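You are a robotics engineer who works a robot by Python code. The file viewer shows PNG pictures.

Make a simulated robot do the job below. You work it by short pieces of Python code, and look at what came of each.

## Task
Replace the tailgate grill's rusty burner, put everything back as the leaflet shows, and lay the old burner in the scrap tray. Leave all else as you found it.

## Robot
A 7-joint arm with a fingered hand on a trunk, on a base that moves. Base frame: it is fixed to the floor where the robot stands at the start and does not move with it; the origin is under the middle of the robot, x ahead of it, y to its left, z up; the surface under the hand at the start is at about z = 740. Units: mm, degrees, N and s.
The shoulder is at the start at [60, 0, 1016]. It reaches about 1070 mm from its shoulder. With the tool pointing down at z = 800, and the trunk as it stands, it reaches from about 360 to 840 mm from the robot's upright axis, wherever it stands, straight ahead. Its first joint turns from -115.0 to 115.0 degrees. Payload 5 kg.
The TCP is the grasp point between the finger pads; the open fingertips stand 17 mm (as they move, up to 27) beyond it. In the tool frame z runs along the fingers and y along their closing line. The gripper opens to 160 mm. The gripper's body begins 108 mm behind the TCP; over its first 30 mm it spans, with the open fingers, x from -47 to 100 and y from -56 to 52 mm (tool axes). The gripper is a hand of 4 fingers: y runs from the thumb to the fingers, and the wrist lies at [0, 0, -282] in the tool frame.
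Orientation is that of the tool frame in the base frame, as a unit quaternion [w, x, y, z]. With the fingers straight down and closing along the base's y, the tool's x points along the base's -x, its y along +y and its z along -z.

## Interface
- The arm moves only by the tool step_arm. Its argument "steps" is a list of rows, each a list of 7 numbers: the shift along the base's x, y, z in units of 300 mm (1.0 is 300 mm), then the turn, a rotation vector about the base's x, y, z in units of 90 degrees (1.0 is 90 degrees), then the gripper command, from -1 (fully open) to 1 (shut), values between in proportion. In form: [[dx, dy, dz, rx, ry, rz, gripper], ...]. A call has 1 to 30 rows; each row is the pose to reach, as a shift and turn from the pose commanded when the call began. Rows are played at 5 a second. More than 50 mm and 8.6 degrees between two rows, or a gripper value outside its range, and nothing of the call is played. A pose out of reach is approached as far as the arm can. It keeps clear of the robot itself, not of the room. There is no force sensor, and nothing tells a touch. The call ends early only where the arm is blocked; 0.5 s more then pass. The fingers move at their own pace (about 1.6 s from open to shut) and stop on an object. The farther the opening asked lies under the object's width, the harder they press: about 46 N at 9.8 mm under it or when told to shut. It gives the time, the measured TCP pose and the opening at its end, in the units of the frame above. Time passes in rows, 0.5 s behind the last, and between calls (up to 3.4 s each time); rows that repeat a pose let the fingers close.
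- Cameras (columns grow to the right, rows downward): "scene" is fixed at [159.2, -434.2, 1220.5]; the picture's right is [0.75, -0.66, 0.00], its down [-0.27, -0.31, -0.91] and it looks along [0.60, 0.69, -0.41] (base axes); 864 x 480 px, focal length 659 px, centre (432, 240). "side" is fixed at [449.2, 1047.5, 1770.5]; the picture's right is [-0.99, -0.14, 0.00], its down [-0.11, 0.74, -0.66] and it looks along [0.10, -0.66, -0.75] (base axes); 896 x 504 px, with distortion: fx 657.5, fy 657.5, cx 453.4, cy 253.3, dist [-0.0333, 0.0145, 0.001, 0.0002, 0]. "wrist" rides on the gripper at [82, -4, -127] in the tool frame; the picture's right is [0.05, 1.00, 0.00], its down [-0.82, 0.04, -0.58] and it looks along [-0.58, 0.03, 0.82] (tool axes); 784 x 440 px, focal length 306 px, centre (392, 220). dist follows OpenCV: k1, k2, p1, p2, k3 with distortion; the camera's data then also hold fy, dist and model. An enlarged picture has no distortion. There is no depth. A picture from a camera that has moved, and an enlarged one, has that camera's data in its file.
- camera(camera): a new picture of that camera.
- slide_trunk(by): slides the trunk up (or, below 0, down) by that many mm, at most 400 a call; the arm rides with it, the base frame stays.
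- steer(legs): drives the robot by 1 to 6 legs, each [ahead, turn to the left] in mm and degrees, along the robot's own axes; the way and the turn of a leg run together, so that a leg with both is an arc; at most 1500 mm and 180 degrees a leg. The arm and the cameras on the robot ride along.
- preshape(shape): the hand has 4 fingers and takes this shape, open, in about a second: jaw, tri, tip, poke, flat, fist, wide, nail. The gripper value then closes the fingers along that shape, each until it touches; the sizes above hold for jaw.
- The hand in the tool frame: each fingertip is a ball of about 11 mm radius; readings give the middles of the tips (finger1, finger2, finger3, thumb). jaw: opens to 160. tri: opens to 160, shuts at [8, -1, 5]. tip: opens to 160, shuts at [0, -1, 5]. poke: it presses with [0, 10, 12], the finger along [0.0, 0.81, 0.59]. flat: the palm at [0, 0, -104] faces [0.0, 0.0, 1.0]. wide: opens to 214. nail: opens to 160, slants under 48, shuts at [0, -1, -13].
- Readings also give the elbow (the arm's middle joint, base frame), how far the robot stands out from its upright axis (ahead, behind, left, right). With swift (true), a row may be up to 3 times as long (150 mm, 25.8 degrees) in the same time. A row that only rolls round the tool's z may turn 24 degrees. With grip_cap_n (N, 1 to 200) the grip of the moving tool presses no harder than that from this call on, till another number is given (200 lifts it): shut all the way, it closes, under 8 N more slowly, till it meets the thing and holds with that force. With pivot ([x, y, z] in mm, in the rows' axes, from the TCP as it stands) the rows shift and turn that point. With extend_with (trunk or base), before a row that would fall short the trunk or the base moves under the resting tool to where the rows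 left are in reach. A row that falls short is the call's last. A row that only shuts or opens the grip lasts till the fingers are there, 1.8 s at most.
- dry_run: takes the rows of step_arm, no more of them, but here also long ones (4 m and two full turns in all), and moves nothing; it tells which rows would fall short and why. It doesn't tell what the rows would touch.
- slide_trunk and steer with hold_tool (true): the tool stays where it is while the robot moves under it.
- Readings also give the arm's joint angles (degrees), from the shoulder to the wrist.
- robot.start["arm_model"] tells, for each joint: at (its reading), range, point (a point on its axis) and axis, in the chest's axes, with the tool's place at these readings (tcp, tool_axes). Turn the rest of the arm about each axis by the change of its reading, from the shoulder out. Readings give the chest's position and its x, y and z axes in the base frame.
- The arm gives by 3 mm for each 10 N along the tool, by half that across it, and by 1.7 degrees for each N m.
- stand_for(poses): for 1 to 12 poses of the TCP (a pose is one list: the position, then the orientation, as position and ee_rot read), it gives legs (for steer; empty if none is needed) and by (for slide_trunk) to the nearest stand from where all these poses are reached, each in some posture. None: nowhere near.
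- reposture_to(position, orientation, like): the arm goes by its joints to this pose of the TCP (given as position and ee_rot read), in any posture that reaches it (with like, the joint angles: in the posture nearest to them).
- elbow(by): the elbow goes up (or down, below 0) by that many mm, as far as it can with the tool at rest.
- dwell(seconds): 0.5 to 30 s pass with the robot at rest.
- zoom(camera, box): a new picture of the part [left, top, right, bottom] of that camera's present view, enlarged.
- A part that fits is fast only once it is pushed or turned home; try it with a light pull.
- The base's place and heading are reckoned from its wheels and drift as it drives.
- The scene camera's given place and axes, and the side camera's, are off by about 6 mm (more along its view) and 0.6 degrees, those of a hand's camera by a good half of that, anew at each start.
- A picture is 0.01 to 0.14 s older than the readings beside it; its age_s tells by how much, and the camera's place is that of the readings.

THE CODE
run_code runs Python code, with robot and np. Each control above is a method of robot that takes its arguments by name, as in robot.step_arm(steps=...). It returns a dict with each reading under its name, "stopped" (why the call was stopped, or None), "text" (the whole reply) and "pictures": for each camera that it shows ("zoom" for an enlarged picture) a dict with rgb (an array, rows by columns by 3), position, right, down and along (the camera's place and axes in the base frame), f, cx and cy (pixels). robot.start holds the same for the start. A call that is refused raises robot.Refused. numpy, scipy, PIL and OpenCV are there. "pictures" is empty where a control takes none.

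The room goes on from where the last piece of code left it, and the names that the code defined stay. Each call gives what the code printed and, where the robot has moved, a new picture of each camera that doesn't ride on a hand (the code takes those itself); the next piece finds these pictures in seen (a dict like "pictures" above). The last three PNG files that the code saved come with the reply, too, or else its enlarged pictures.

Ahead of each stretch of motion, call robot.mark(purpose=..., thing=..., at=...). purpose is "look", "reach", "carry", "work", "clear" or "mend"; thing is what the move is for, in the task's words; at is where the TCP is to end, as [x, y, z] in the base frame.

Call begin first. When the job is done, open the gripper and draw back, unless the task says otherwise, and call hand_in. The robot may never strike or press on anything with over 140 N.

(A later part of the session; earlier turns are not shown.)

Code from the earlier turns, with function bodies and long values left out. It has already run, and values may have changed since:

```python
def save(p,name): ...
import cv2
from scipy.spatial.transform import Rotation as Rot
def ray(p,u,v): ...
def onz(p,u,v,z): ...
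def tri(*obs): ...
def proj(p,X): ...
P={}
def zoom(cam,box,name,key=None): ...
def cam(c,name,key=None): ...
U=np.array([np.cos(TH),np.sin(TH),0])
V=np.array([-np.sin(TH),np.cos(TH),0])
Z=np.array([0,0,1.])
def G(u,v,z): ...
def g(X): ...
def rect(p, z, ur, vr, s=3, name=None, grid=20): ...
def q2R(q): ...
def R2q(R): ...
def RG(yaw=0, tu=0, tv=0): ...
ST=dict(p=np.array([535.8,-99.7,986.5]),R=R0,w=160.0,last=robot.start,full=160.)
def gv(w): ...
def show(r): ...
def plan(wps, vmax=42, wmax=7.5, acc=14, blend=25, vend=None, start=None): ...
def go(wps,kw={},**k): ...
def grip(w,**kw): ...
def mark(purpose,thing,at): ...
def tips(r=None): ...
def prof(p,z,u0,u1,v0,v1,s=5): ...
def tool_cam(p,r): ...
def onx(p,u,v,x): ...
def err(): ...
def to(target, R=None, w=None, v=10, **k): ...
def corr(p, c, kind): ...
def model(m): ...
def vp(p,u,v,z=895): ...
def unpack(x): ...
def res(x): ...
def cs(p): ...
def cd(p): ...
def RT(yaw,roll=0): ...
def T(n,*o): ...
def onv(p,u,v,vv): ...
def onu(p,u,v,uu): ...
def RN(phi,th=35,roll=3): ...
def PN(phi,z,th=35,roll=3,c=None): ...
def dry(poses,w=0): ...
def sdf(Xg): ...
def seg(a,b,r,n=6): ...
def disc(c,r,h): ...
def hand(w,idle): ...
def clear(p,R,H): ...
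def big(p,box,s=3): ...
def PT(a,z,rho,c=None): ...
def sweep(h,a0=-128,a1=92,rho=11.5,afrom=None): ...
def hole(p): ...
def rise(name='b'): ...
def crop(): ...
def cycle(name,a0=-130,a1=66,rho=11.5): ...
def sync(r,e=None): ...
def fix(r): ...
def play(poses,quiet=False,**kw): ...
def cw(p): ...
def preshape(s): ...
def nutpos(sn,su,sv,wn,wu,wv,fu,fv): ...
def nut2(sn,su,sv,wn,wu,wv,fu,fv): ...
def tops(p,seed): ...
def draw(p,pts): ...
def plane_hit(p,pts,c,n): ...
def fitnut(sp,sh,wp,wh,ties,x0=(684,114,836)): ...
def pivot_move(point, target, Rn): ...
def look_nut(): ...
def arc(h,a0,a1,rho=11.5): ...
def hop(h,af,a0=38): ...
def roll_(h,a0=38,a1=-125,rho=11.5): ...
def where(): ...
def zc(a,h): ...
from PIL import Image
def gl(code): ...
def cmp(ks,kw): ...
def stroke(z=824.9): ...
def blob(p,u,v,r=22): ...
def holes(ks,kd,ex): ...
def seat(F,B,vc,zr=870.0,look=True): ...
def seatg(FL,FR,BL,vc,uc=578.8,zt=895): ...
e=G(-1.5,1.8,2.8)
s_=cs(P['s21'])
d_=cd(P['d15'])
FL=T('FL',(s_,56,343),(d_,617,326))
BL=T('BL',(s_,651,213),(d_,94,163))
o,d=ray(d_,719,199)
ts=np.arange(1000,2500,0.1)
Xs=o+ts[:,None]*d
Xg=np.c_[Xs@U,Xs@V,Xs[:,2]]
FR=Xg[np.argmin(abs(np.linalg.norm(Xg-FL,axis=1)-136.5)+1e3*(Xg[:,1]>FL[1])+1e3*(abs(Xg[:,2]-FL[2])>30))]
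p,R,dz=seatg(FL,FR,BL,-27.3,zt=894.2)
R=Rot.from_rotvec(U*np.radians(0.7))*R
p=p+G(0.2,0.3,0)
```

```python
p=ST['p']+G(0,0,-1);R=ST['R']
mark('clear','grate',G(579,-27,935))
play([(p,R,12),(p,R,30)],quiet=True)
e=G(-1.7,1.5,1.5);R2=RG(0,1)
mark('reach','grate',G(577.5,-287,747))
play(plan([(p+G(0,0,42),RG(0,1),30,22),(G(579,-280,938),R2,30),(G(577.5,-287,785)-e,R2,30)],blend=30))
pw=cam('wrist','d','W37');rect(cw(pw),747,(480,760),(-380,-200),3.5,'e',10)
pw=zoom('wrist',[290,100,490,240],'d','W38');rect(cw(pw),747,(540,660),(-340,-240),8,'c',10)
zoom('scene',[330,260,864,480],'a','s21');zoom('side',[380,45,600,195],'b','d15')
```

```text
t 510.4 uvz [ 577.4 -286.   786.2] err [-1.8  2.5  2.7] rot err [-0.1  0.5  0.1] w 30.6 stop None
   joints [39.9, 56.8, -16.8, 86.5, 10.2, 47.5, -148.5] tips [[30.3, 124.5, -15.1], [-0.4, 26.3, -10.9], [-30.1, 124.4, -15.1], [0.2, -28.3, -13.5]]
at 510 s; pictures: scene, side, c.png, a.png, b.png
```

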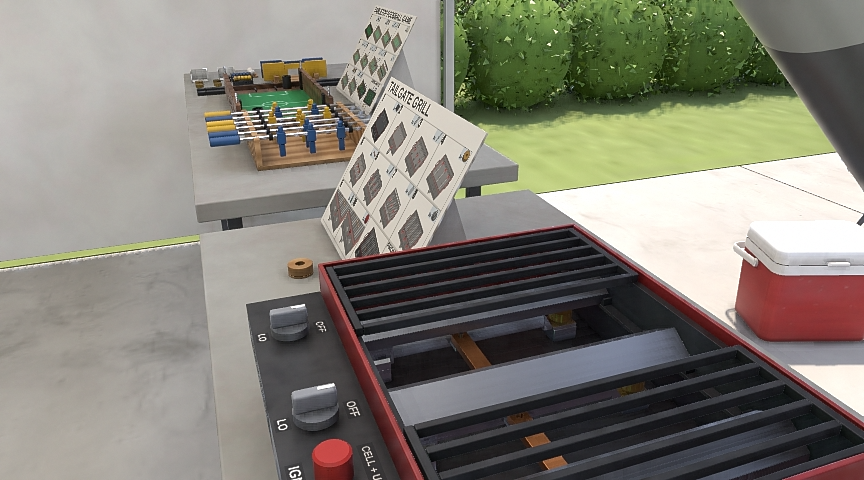

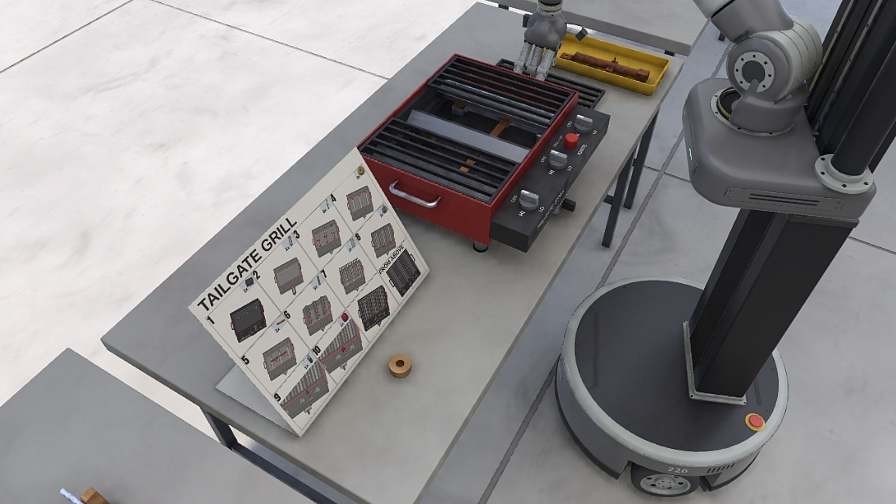

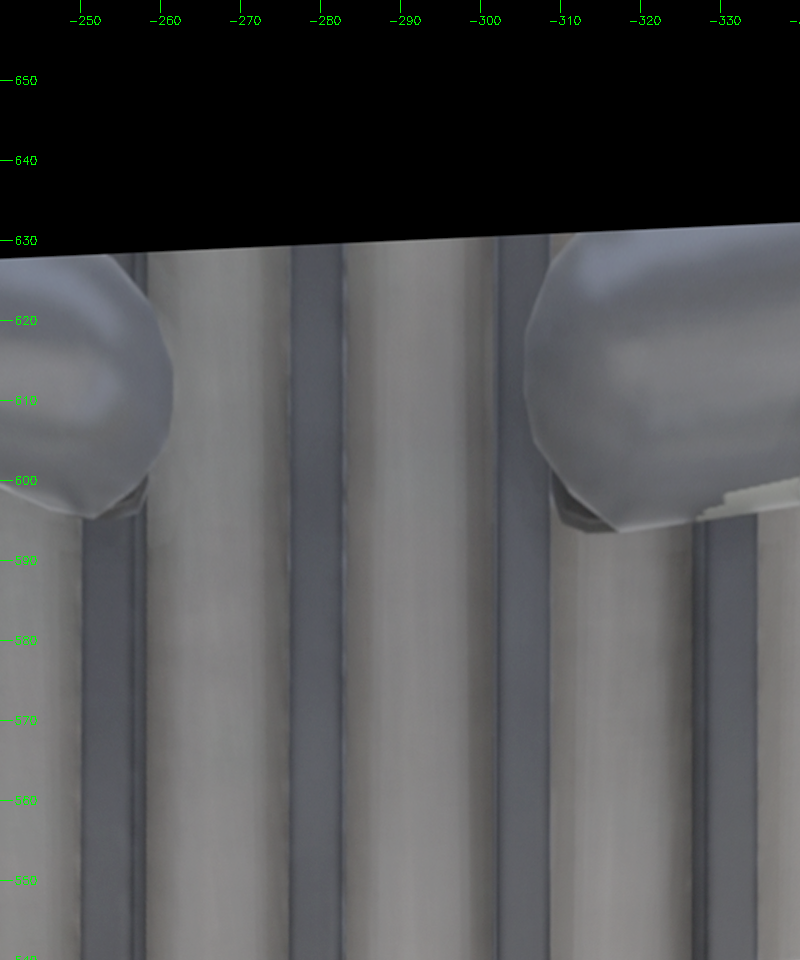

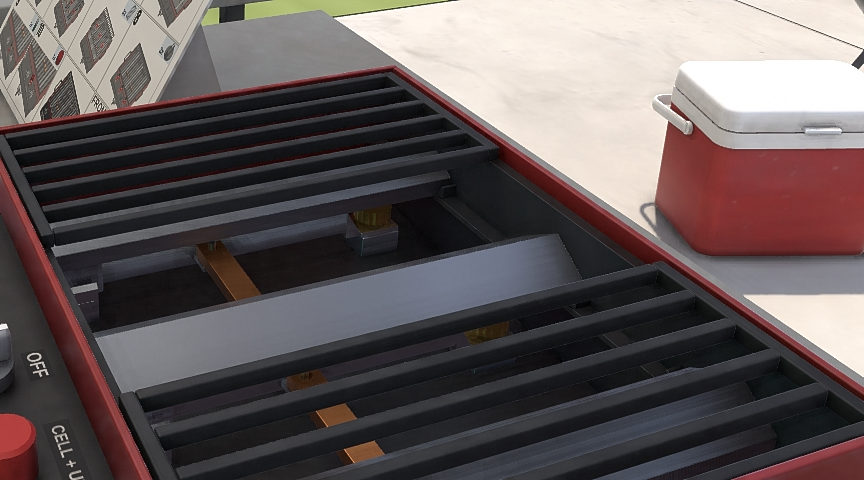

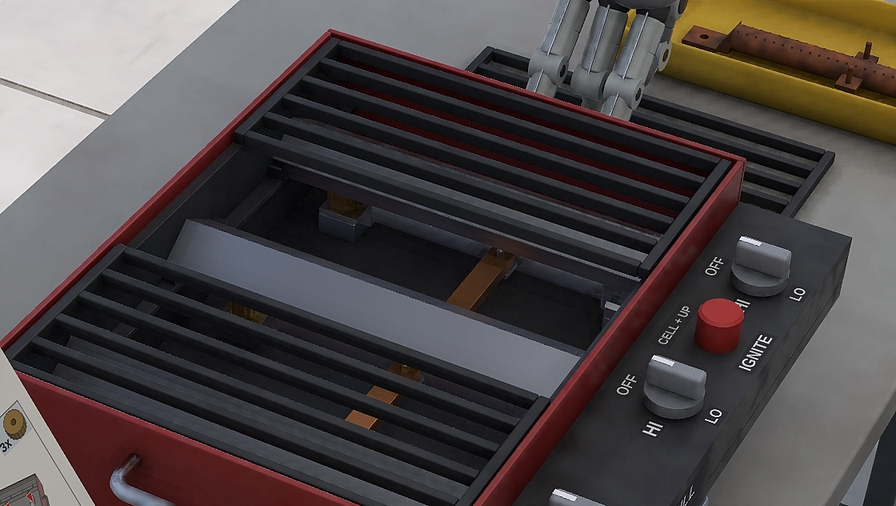

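```python
s_=cs(P['s21']);d_=cd(P['d15'])
T('L grate FR',(s_,41,238),(d_,549,401));T('L grate BR',(s_,499,147),(d_,119,243));T('R grate FL',(s_,120,395),(d_,649,270));T('R grate BL',(s_,665,262),(d_,235,131))
R=RG(0,1.5);p=G(579.2,-293.3,742.8)
mark('reach','grate',G(577.5,-291.4,746.5))
play([(p+Z*d,R,29) for d in (31,19,9,3,0)]);print(tips())
mark('carry','grate',G(579,113,895))
r=play([(p,R,12)]+[(p+Z*d,R,12) for d in (4,10,18,23)],grip_cap_n=200);cam('wrist','c','W39')
```

```text
L grate FR [424.1 185.8 891.5] [0.5, 0.5]
L grate BR [734.1 185.4 894.4] [0.0, 0.0]
R grate FL [424.3  39.7 892.5] [0.3, 0.3]
R grate BL [735.1  38.9 893.6] [0.4, 0.4]
t 511.7 uvz [ 577.3 -292.   746.7] err [-1.9  1.3  3.9] rot err [-0.3  0.2  0.1] w 28.9 stop None
   joints [41.9, 61.3, -15.0, 84.0, 11.4, 44.8, -148.6] tips [[30.3, 124.5, -15.1], [-0.3, 24.9, -11.6], [-30.1, 124.4, -15.1], [-0.3, -26.9, -14.0]]
[[ 546.9 -167.9  764.6]
 [ 577.6 -267.4  758.8]
 [ 607.3 -167.9  764.4]
 [ 577.7 -319.2  760.1]]
t 513.6 uvz [ 575.4 -292.6  767.6] err [-3.8  0.7  1.8] rot err [-0.1  0.1  0.1] w 16.6 stop None
   joints [41.9, 58.7, -15.2, 85.5, 10.3, 46.3, -148.8] tips [[30.3, 98.1, 3.6], [0.7, 20.9, -10.1], [-30.1, 95.3, 4.6], [-0.2, -25.9, -12.4]]
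at 514 s; pictures: scene, side, c.png
```

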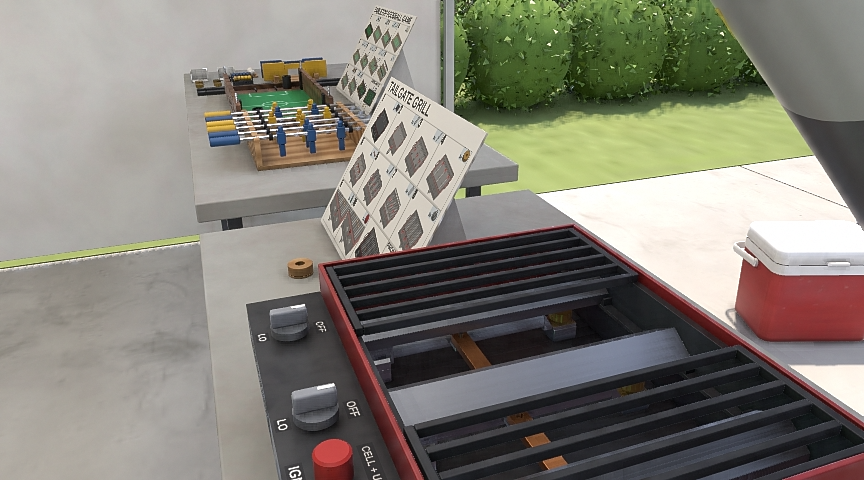

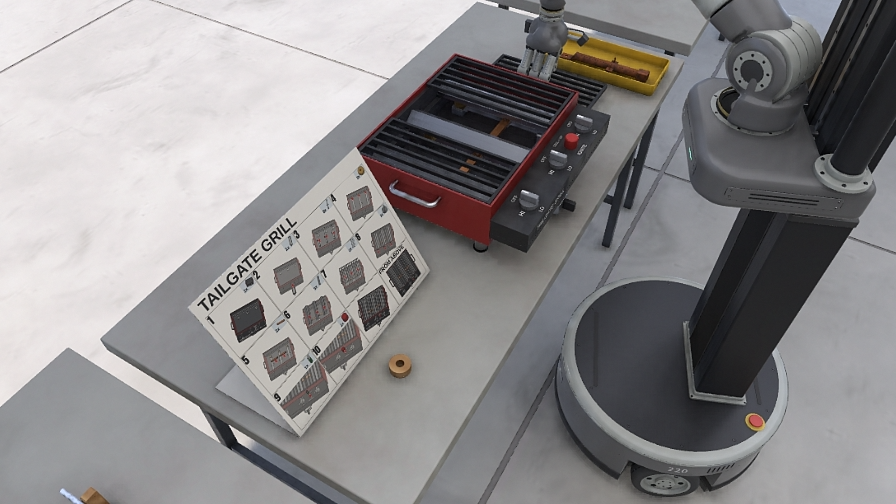

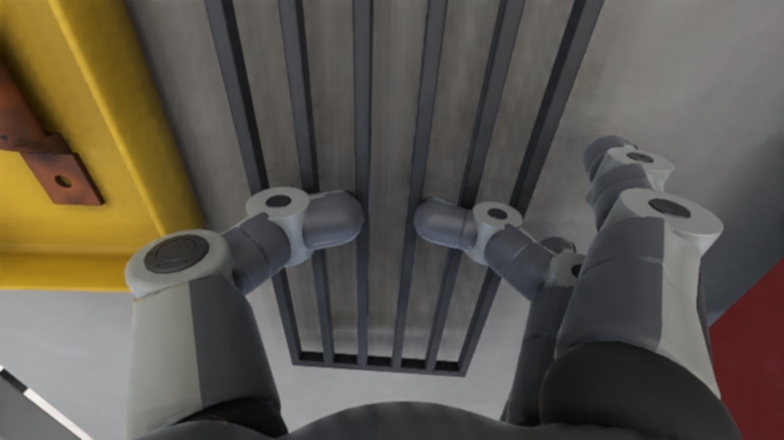

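```python
e=G(-1.5,1.8,2.5);R=RG(0,3.5,0.5)
play(plan([(G(579,-290,940),RG(0,1.5),12,26),(G(578.5,114,940)-e,R,12,34),(G(578.5,114,921)-e,R,12,10)],vmax=34,acc=8,blend=20))
zoom('scene',[340,240,760,473],'a','s21');zoom('side',[385,70,565,190],'b','d15');print(tips())
```

```text
t 518.9 uvz [577.5 113.3 919.4] err [-2.5  1.1  0.9] rot err [-0.   0.3 -0. ] w 17.3 stop None
   joints [-0.5, 34.2, -16.9, 105.2, 5.4, 50.9, -109.9] tips [[30.0, 95.1, 4.5], [0.7, 20.9, -10.1], [-29.2, 94.9, 5.0], [-0.2, -25.9, -12.4]]
[[547.5 208.5 921.1]
 [576.9 133.5 930.8]
 [606.7 208.3 919.8]
 [577.8  86.7 930.2]]
at 519 s; pictures: scene, side, a.png, b.png
```

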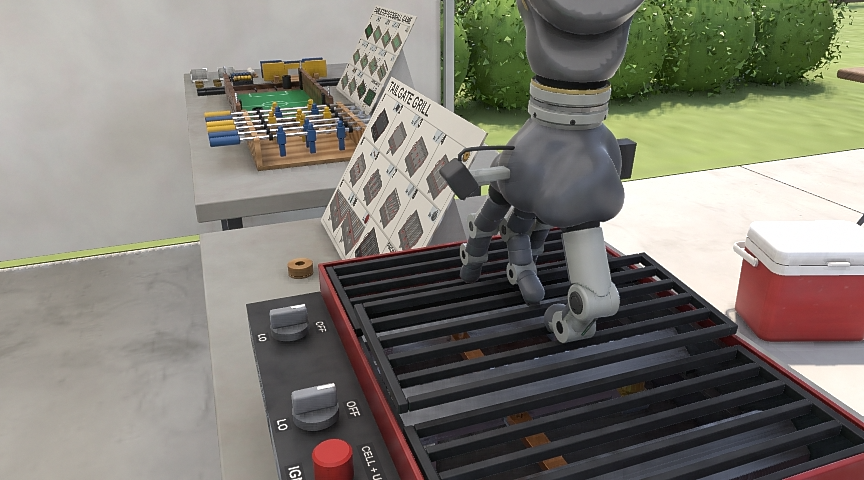

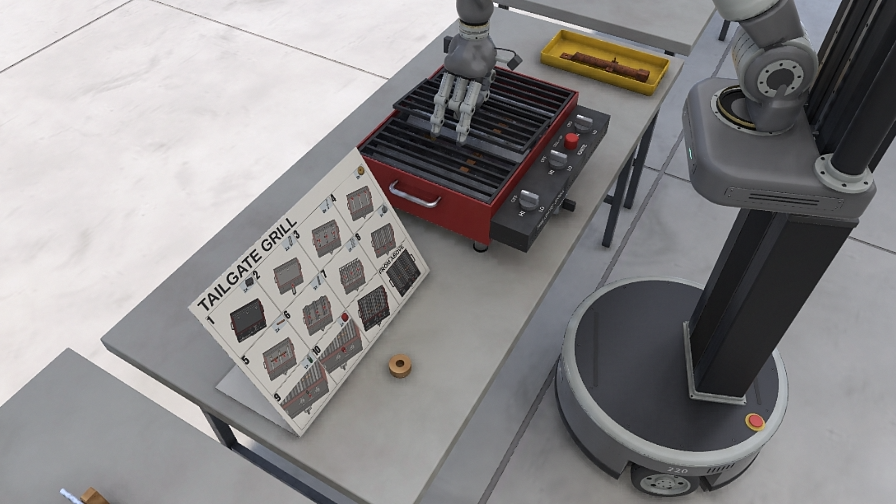

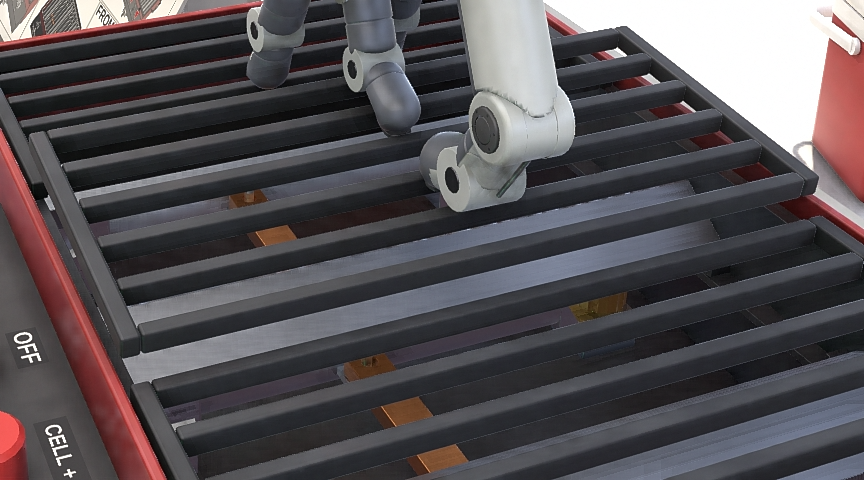

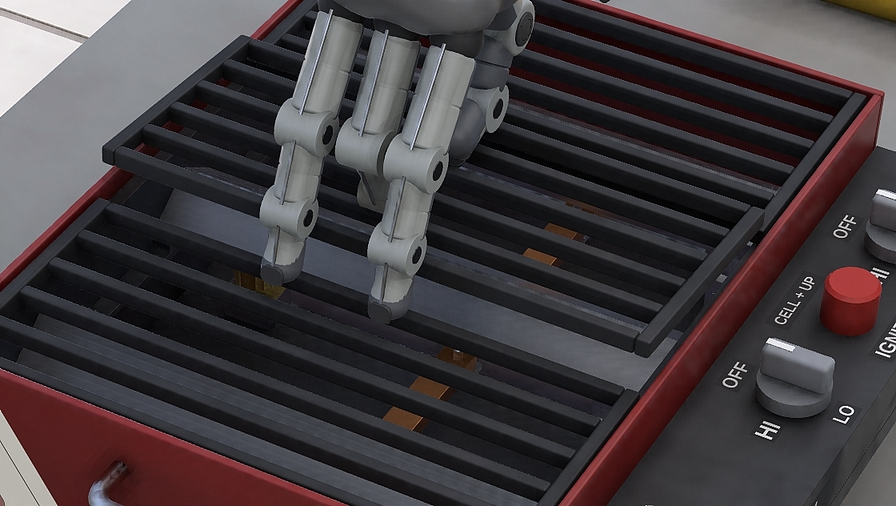

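```python
s_=cs(P['s21']);d_=cd(P['d15'])
FL=T('FL',(s_,29,134),(d_,649,344));FR=T('FR',(s_,120,341),(d_,765,210));BL=T('BL',(s_,626,26),(d_,103,147));BR=T('BR',(s_,819,177),(d_,243,35))
p,R,dz=seatg(FL,FR,BL,112.5,zt=894);print(g(p-ST['p']),dz)
```

```text
FL [423.  181.4 920.8] [0.1, 0.1]
FR [422.4  44.7 909.6] [0.4, 0.4]
BL [733.3 179.8 922.7] [0.1, 0.1]
BR [732.5  43.7 911.3] [0.2, 0.2]
centre [577.8 112.3 916.1] yaw -0.30 pitch 0.34 roll 4.69
[1.  0.2 0. ] -22.12722452443404
at 519 s; pictures: none, as the robot has not moved
```

```python
R=Rot.from_rotvec(U*np.radians(4.69))*R
play([(p+Z*d,R,12) for d in (-1,-6,-12,-17,-21,-24)])
zoom('scene',[340,240,760,473],'a','s21');zoom('side',[385,75,565,195],'b','d15');print(tips())
Xs=[G(423.2,180.7,894),G(423.2,44.3,894),G(734.4,180.7,894),G(734.4,44.3,894)];print(proj(cs(P['s21']),Xs),proj(cd(P['d15']),Xs))
```

```text
t 520.6 uvz [579.3 113.  902.2] err [-1.7  0.6  7.7] rot err [1.4 0.2 0.1] w 17.3 stop None
   joints [2.1, 36.2, -14.8, 104.9, 7.9, 49.1, -112.2] tips [[29.7, 96.5, 4.9], [0.4, 22.4, -8.8], [-29.7, 97.2, 4.4], [0.1, -26.8, -13.4]]
[[548.9 209.3 906.2]
 [578.9 134.6 912.9]
 [608.3 210.5 905.7]
 [579.6  85.2 913.2]]
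[[ 33.2 187. ]
 [124.6 375.8]
 [619.9  75.1]
 [814.  210.5]] [[645.4 365.9]
 [761.2 213.6]
 [104.  172.6]
 [240.2  40.8]]
at 521 s; pictures: scene, side, a.png, b.png
```

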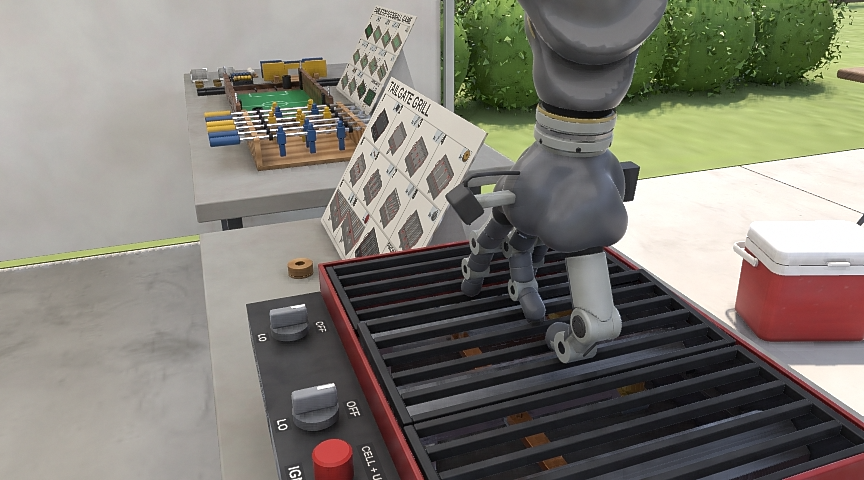

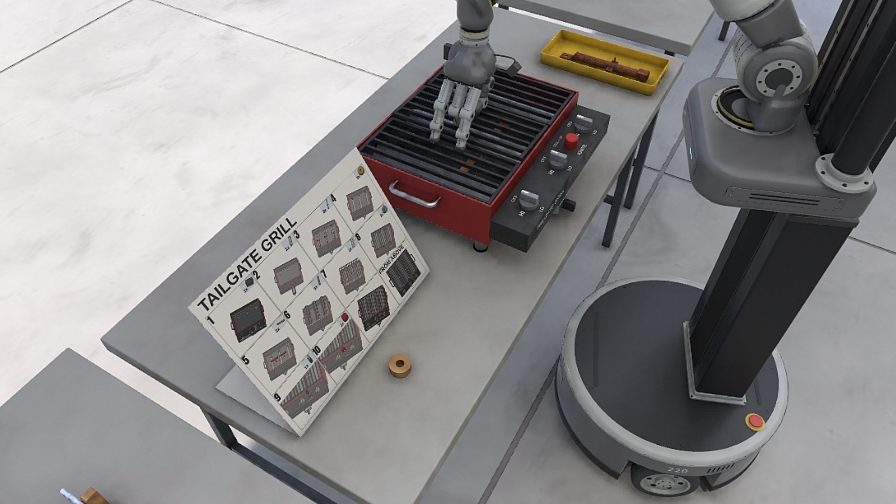

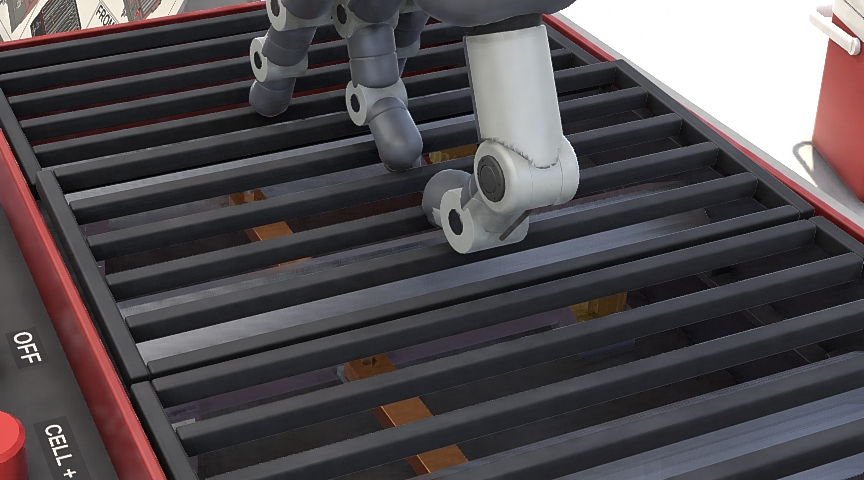

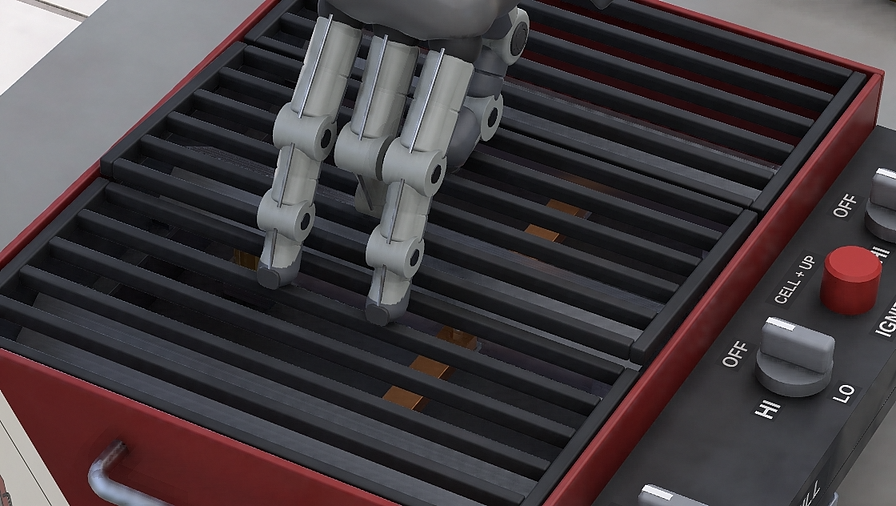

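```python
print(T('FL',(cs(P['s21']),37,172),(cd(P['d15']),644,351)))
p=ST['p'].copy();R=Rot.from_rotvec(U*np.radians(-1.5))*ST['R']
play([(p+Z*-0.5,ST['R'],19),(p+Z*-0.5,R,25),(p,R,30)])
zoom('scene',[340,240,760,473],'a','s21');zoom('side',[385,75,565,195],'b','d15');print(tips())
```

```text
FL [425.  179.8 901.8] [0.1, 0.1]
[425.  179.8 901.8]
t 522.1 uvz [579.  115.3 897.3] err [-1.9  2.8  2.8] rot err [ 0.3  0.2 -0.2] w 30.7 stop None
   joints [-0.8, 37.1, -16.6, 104.5, 5.8, 48.6, -108.5] tips [[29.7, 124.0, -14.2], [0.3, 25.2, -10.7], [-30.6, 114.2, -6.4], [0.4, -28.4, -13.7]]
[[549.5 238.6 916.9]
 [578.9 140.  909. ]
 [609.7 229.2 907.7]
 [578.9  86.4 909.9]]
at 522 s; pictures: scene, side, a.png, b.png
```

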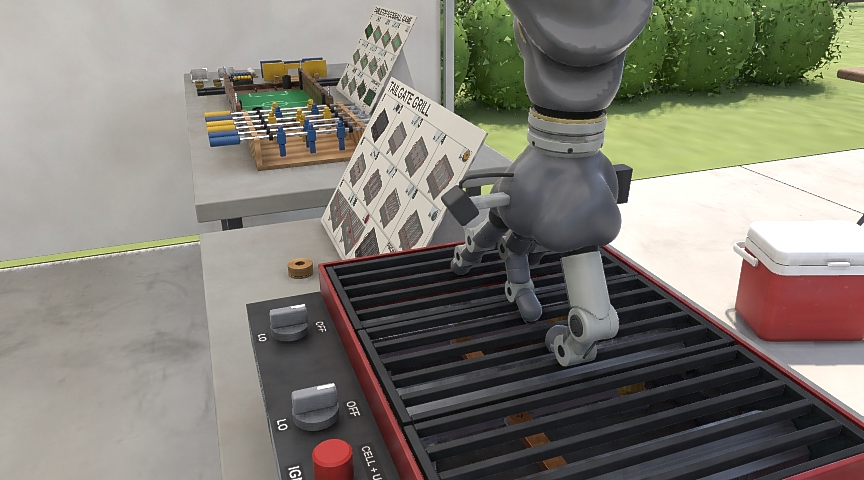

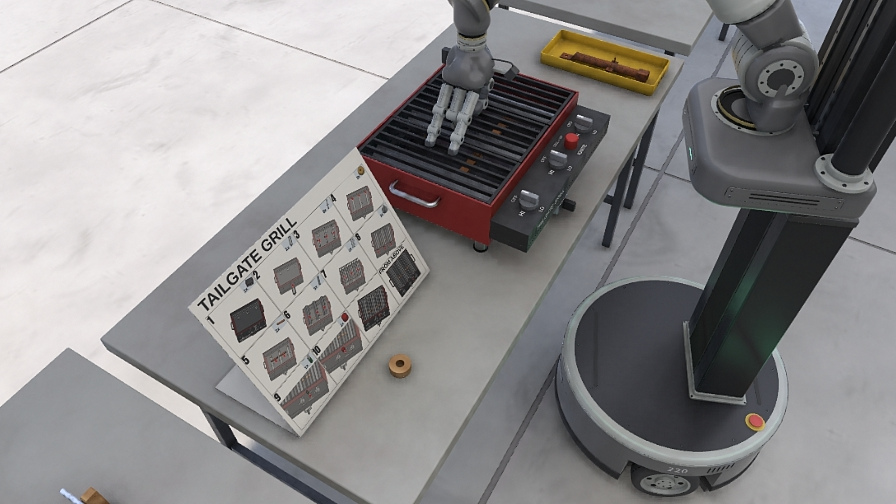

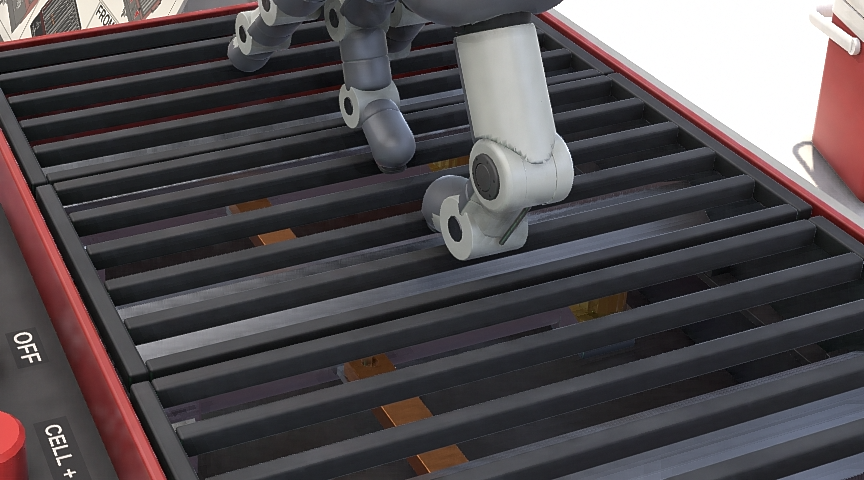

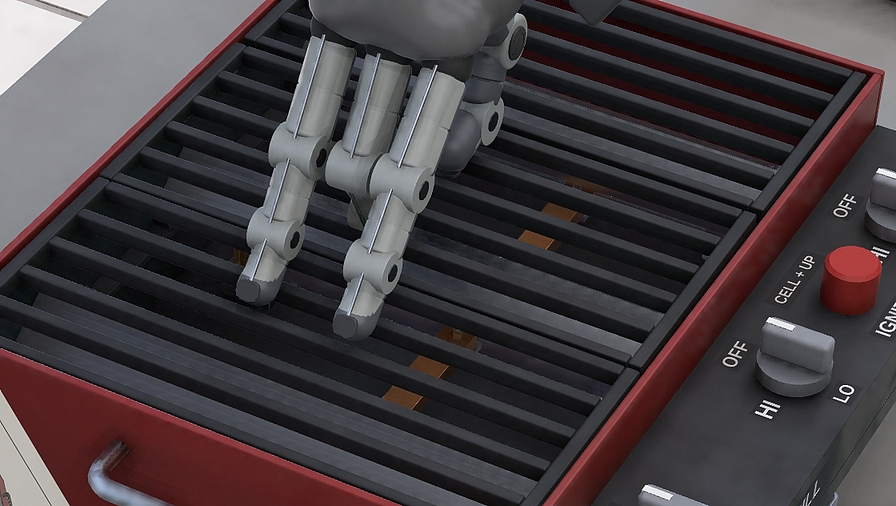

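```python
p=ST['p'].copy()
mark('clear','grate',G(470,100,1040))
play(plan([(p+G(0,0,35),RG(0,1),30,18),(G(470,100,1040),RG(0,0),160)],blend=15))
zoom('side',[340,40,620,260],'a');zoom('scene',[240,210,864,480],'b');cam('wrist','c')
```

```text
t 524.2 uvz [ 466.6  102.8 1043.4] err [-3.4  2.8  3.4] rot err [0.1 0.1 0.2] w 116.0 stop None
   joints [-12.0, 8.9, -23.8, 121.0, -11.3, 59.7, -99.8] tips [[29.7, 123.8, -15.4], [0.1, 73.5, 6.4], [-29.9, 115.3, -6.1], [0.1, -72.8, 4.9]]
at 524 s; pictures: scene, side, a.png, b.png, c.png
```

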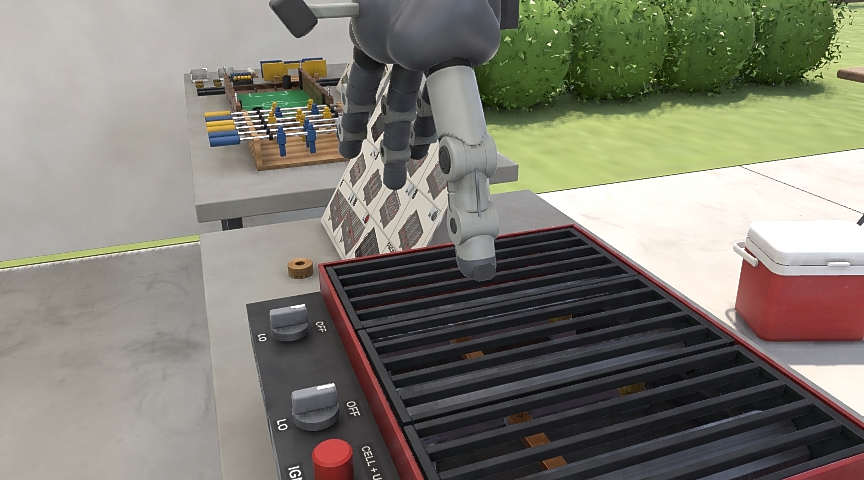

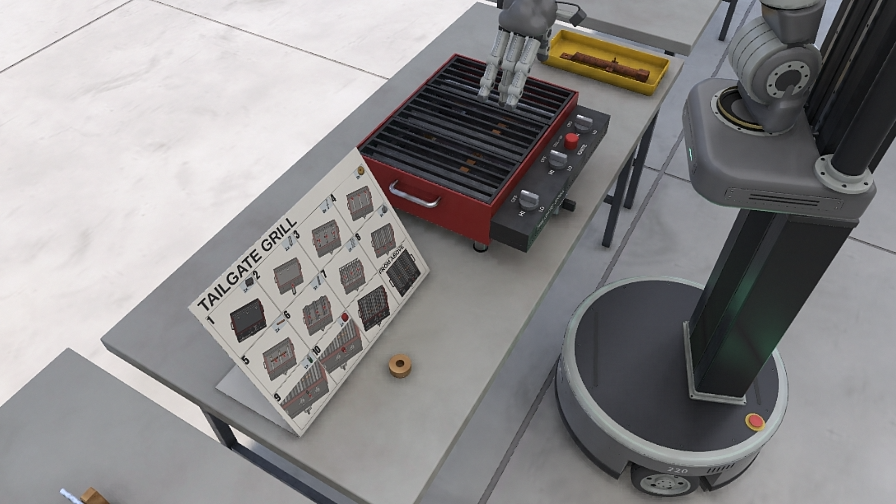

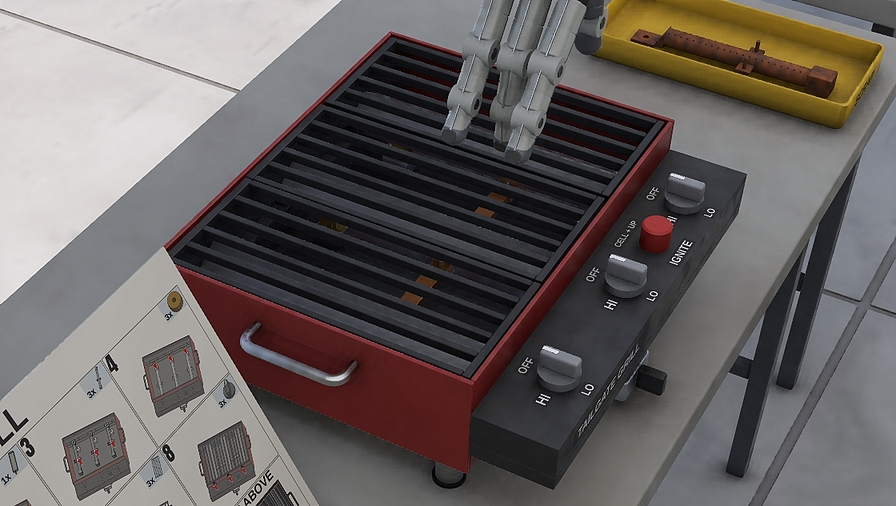

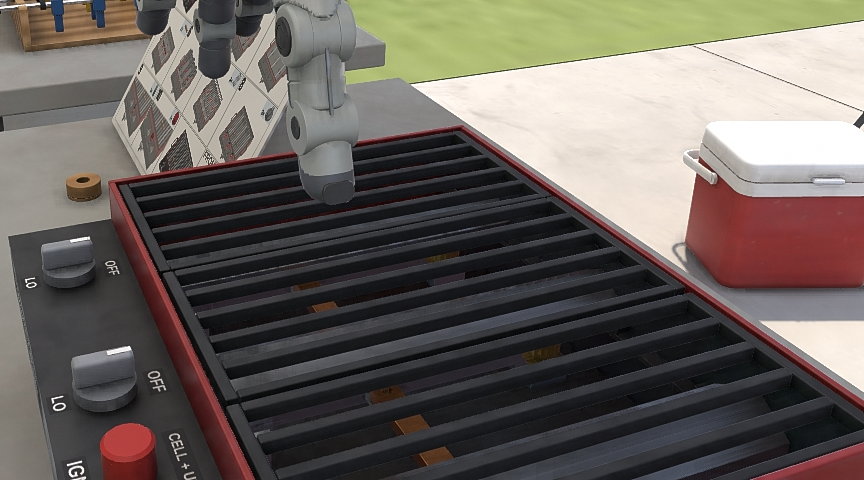

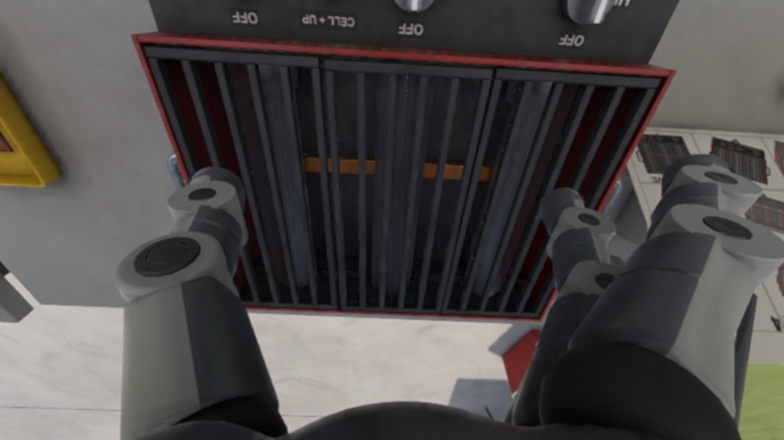

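```python
a_=robot.start['pictures']['side']['rgb'];b_=cam('side','c')['rgb']
Image.fromarray(cv2.resize(np.hstack([a_[10:450,170:700],b_[10:450,170:700]]),None,fx=1.5,fy=1.5,interpolation=cv2.INTER_CUBIC)).save('a.png')
zoom('side',[530,20,690,110],'b');zoom('wrist',[130,20,680,330],'c')
```

```text
at 524 s; pictures: a.png, b.png, c.png
```

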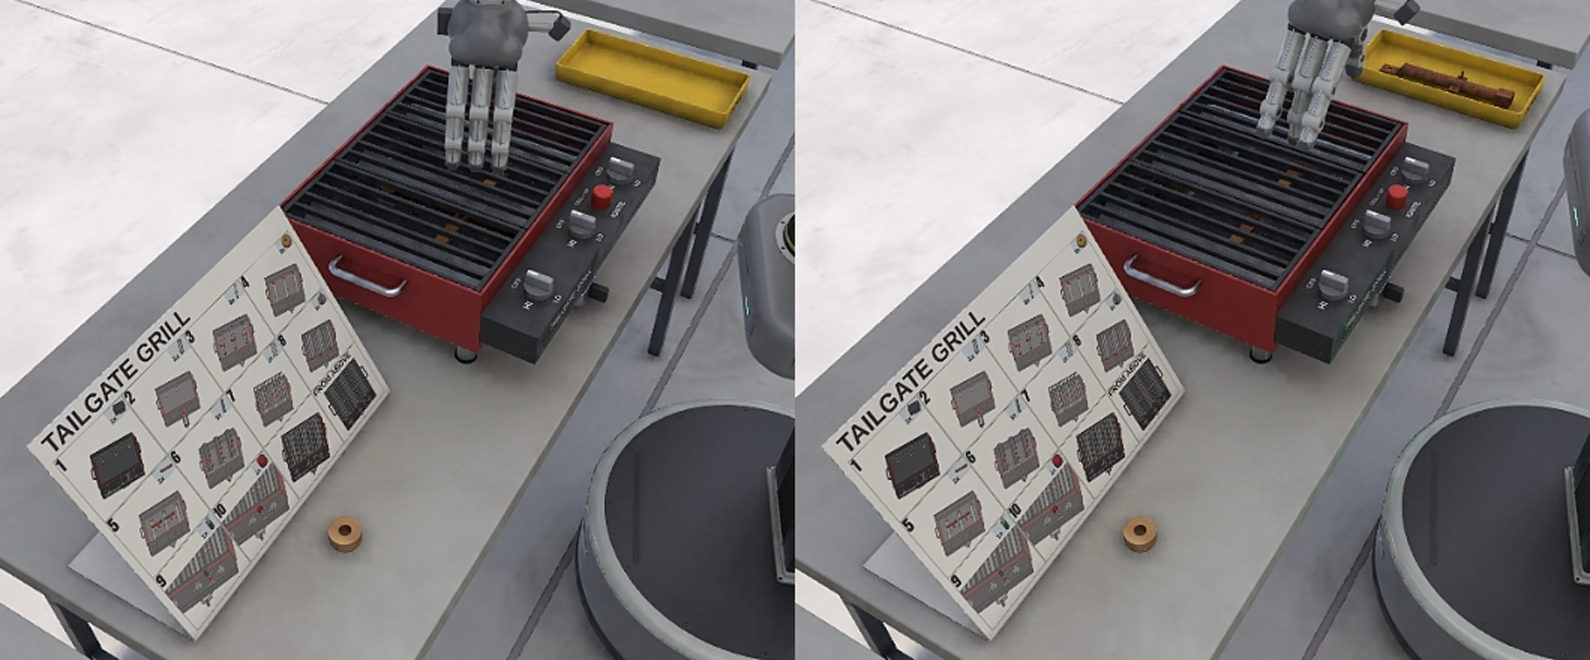

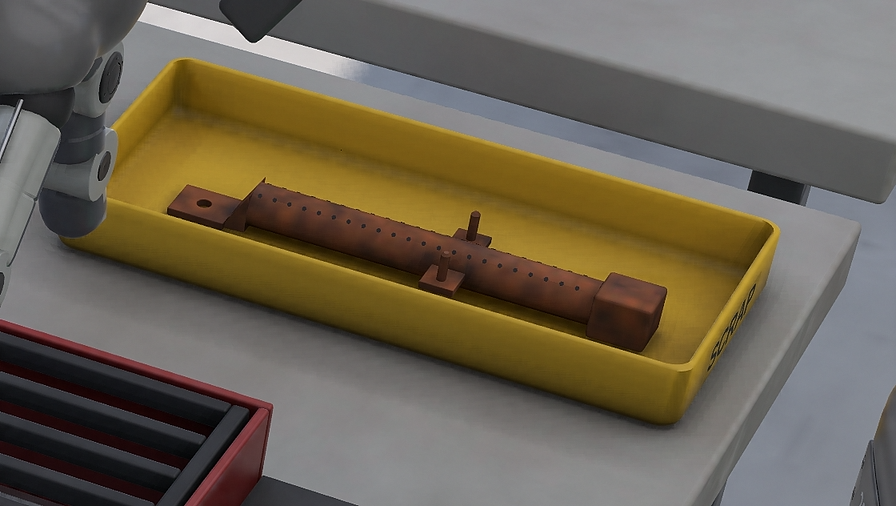

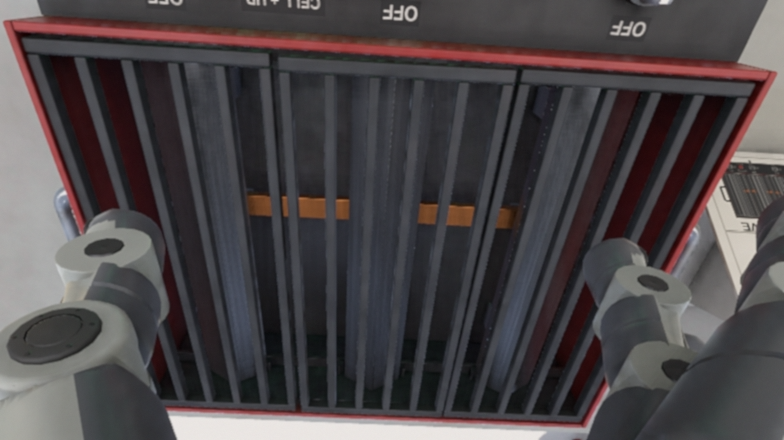

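Request:
hand_in()

```text
Handed in.
```

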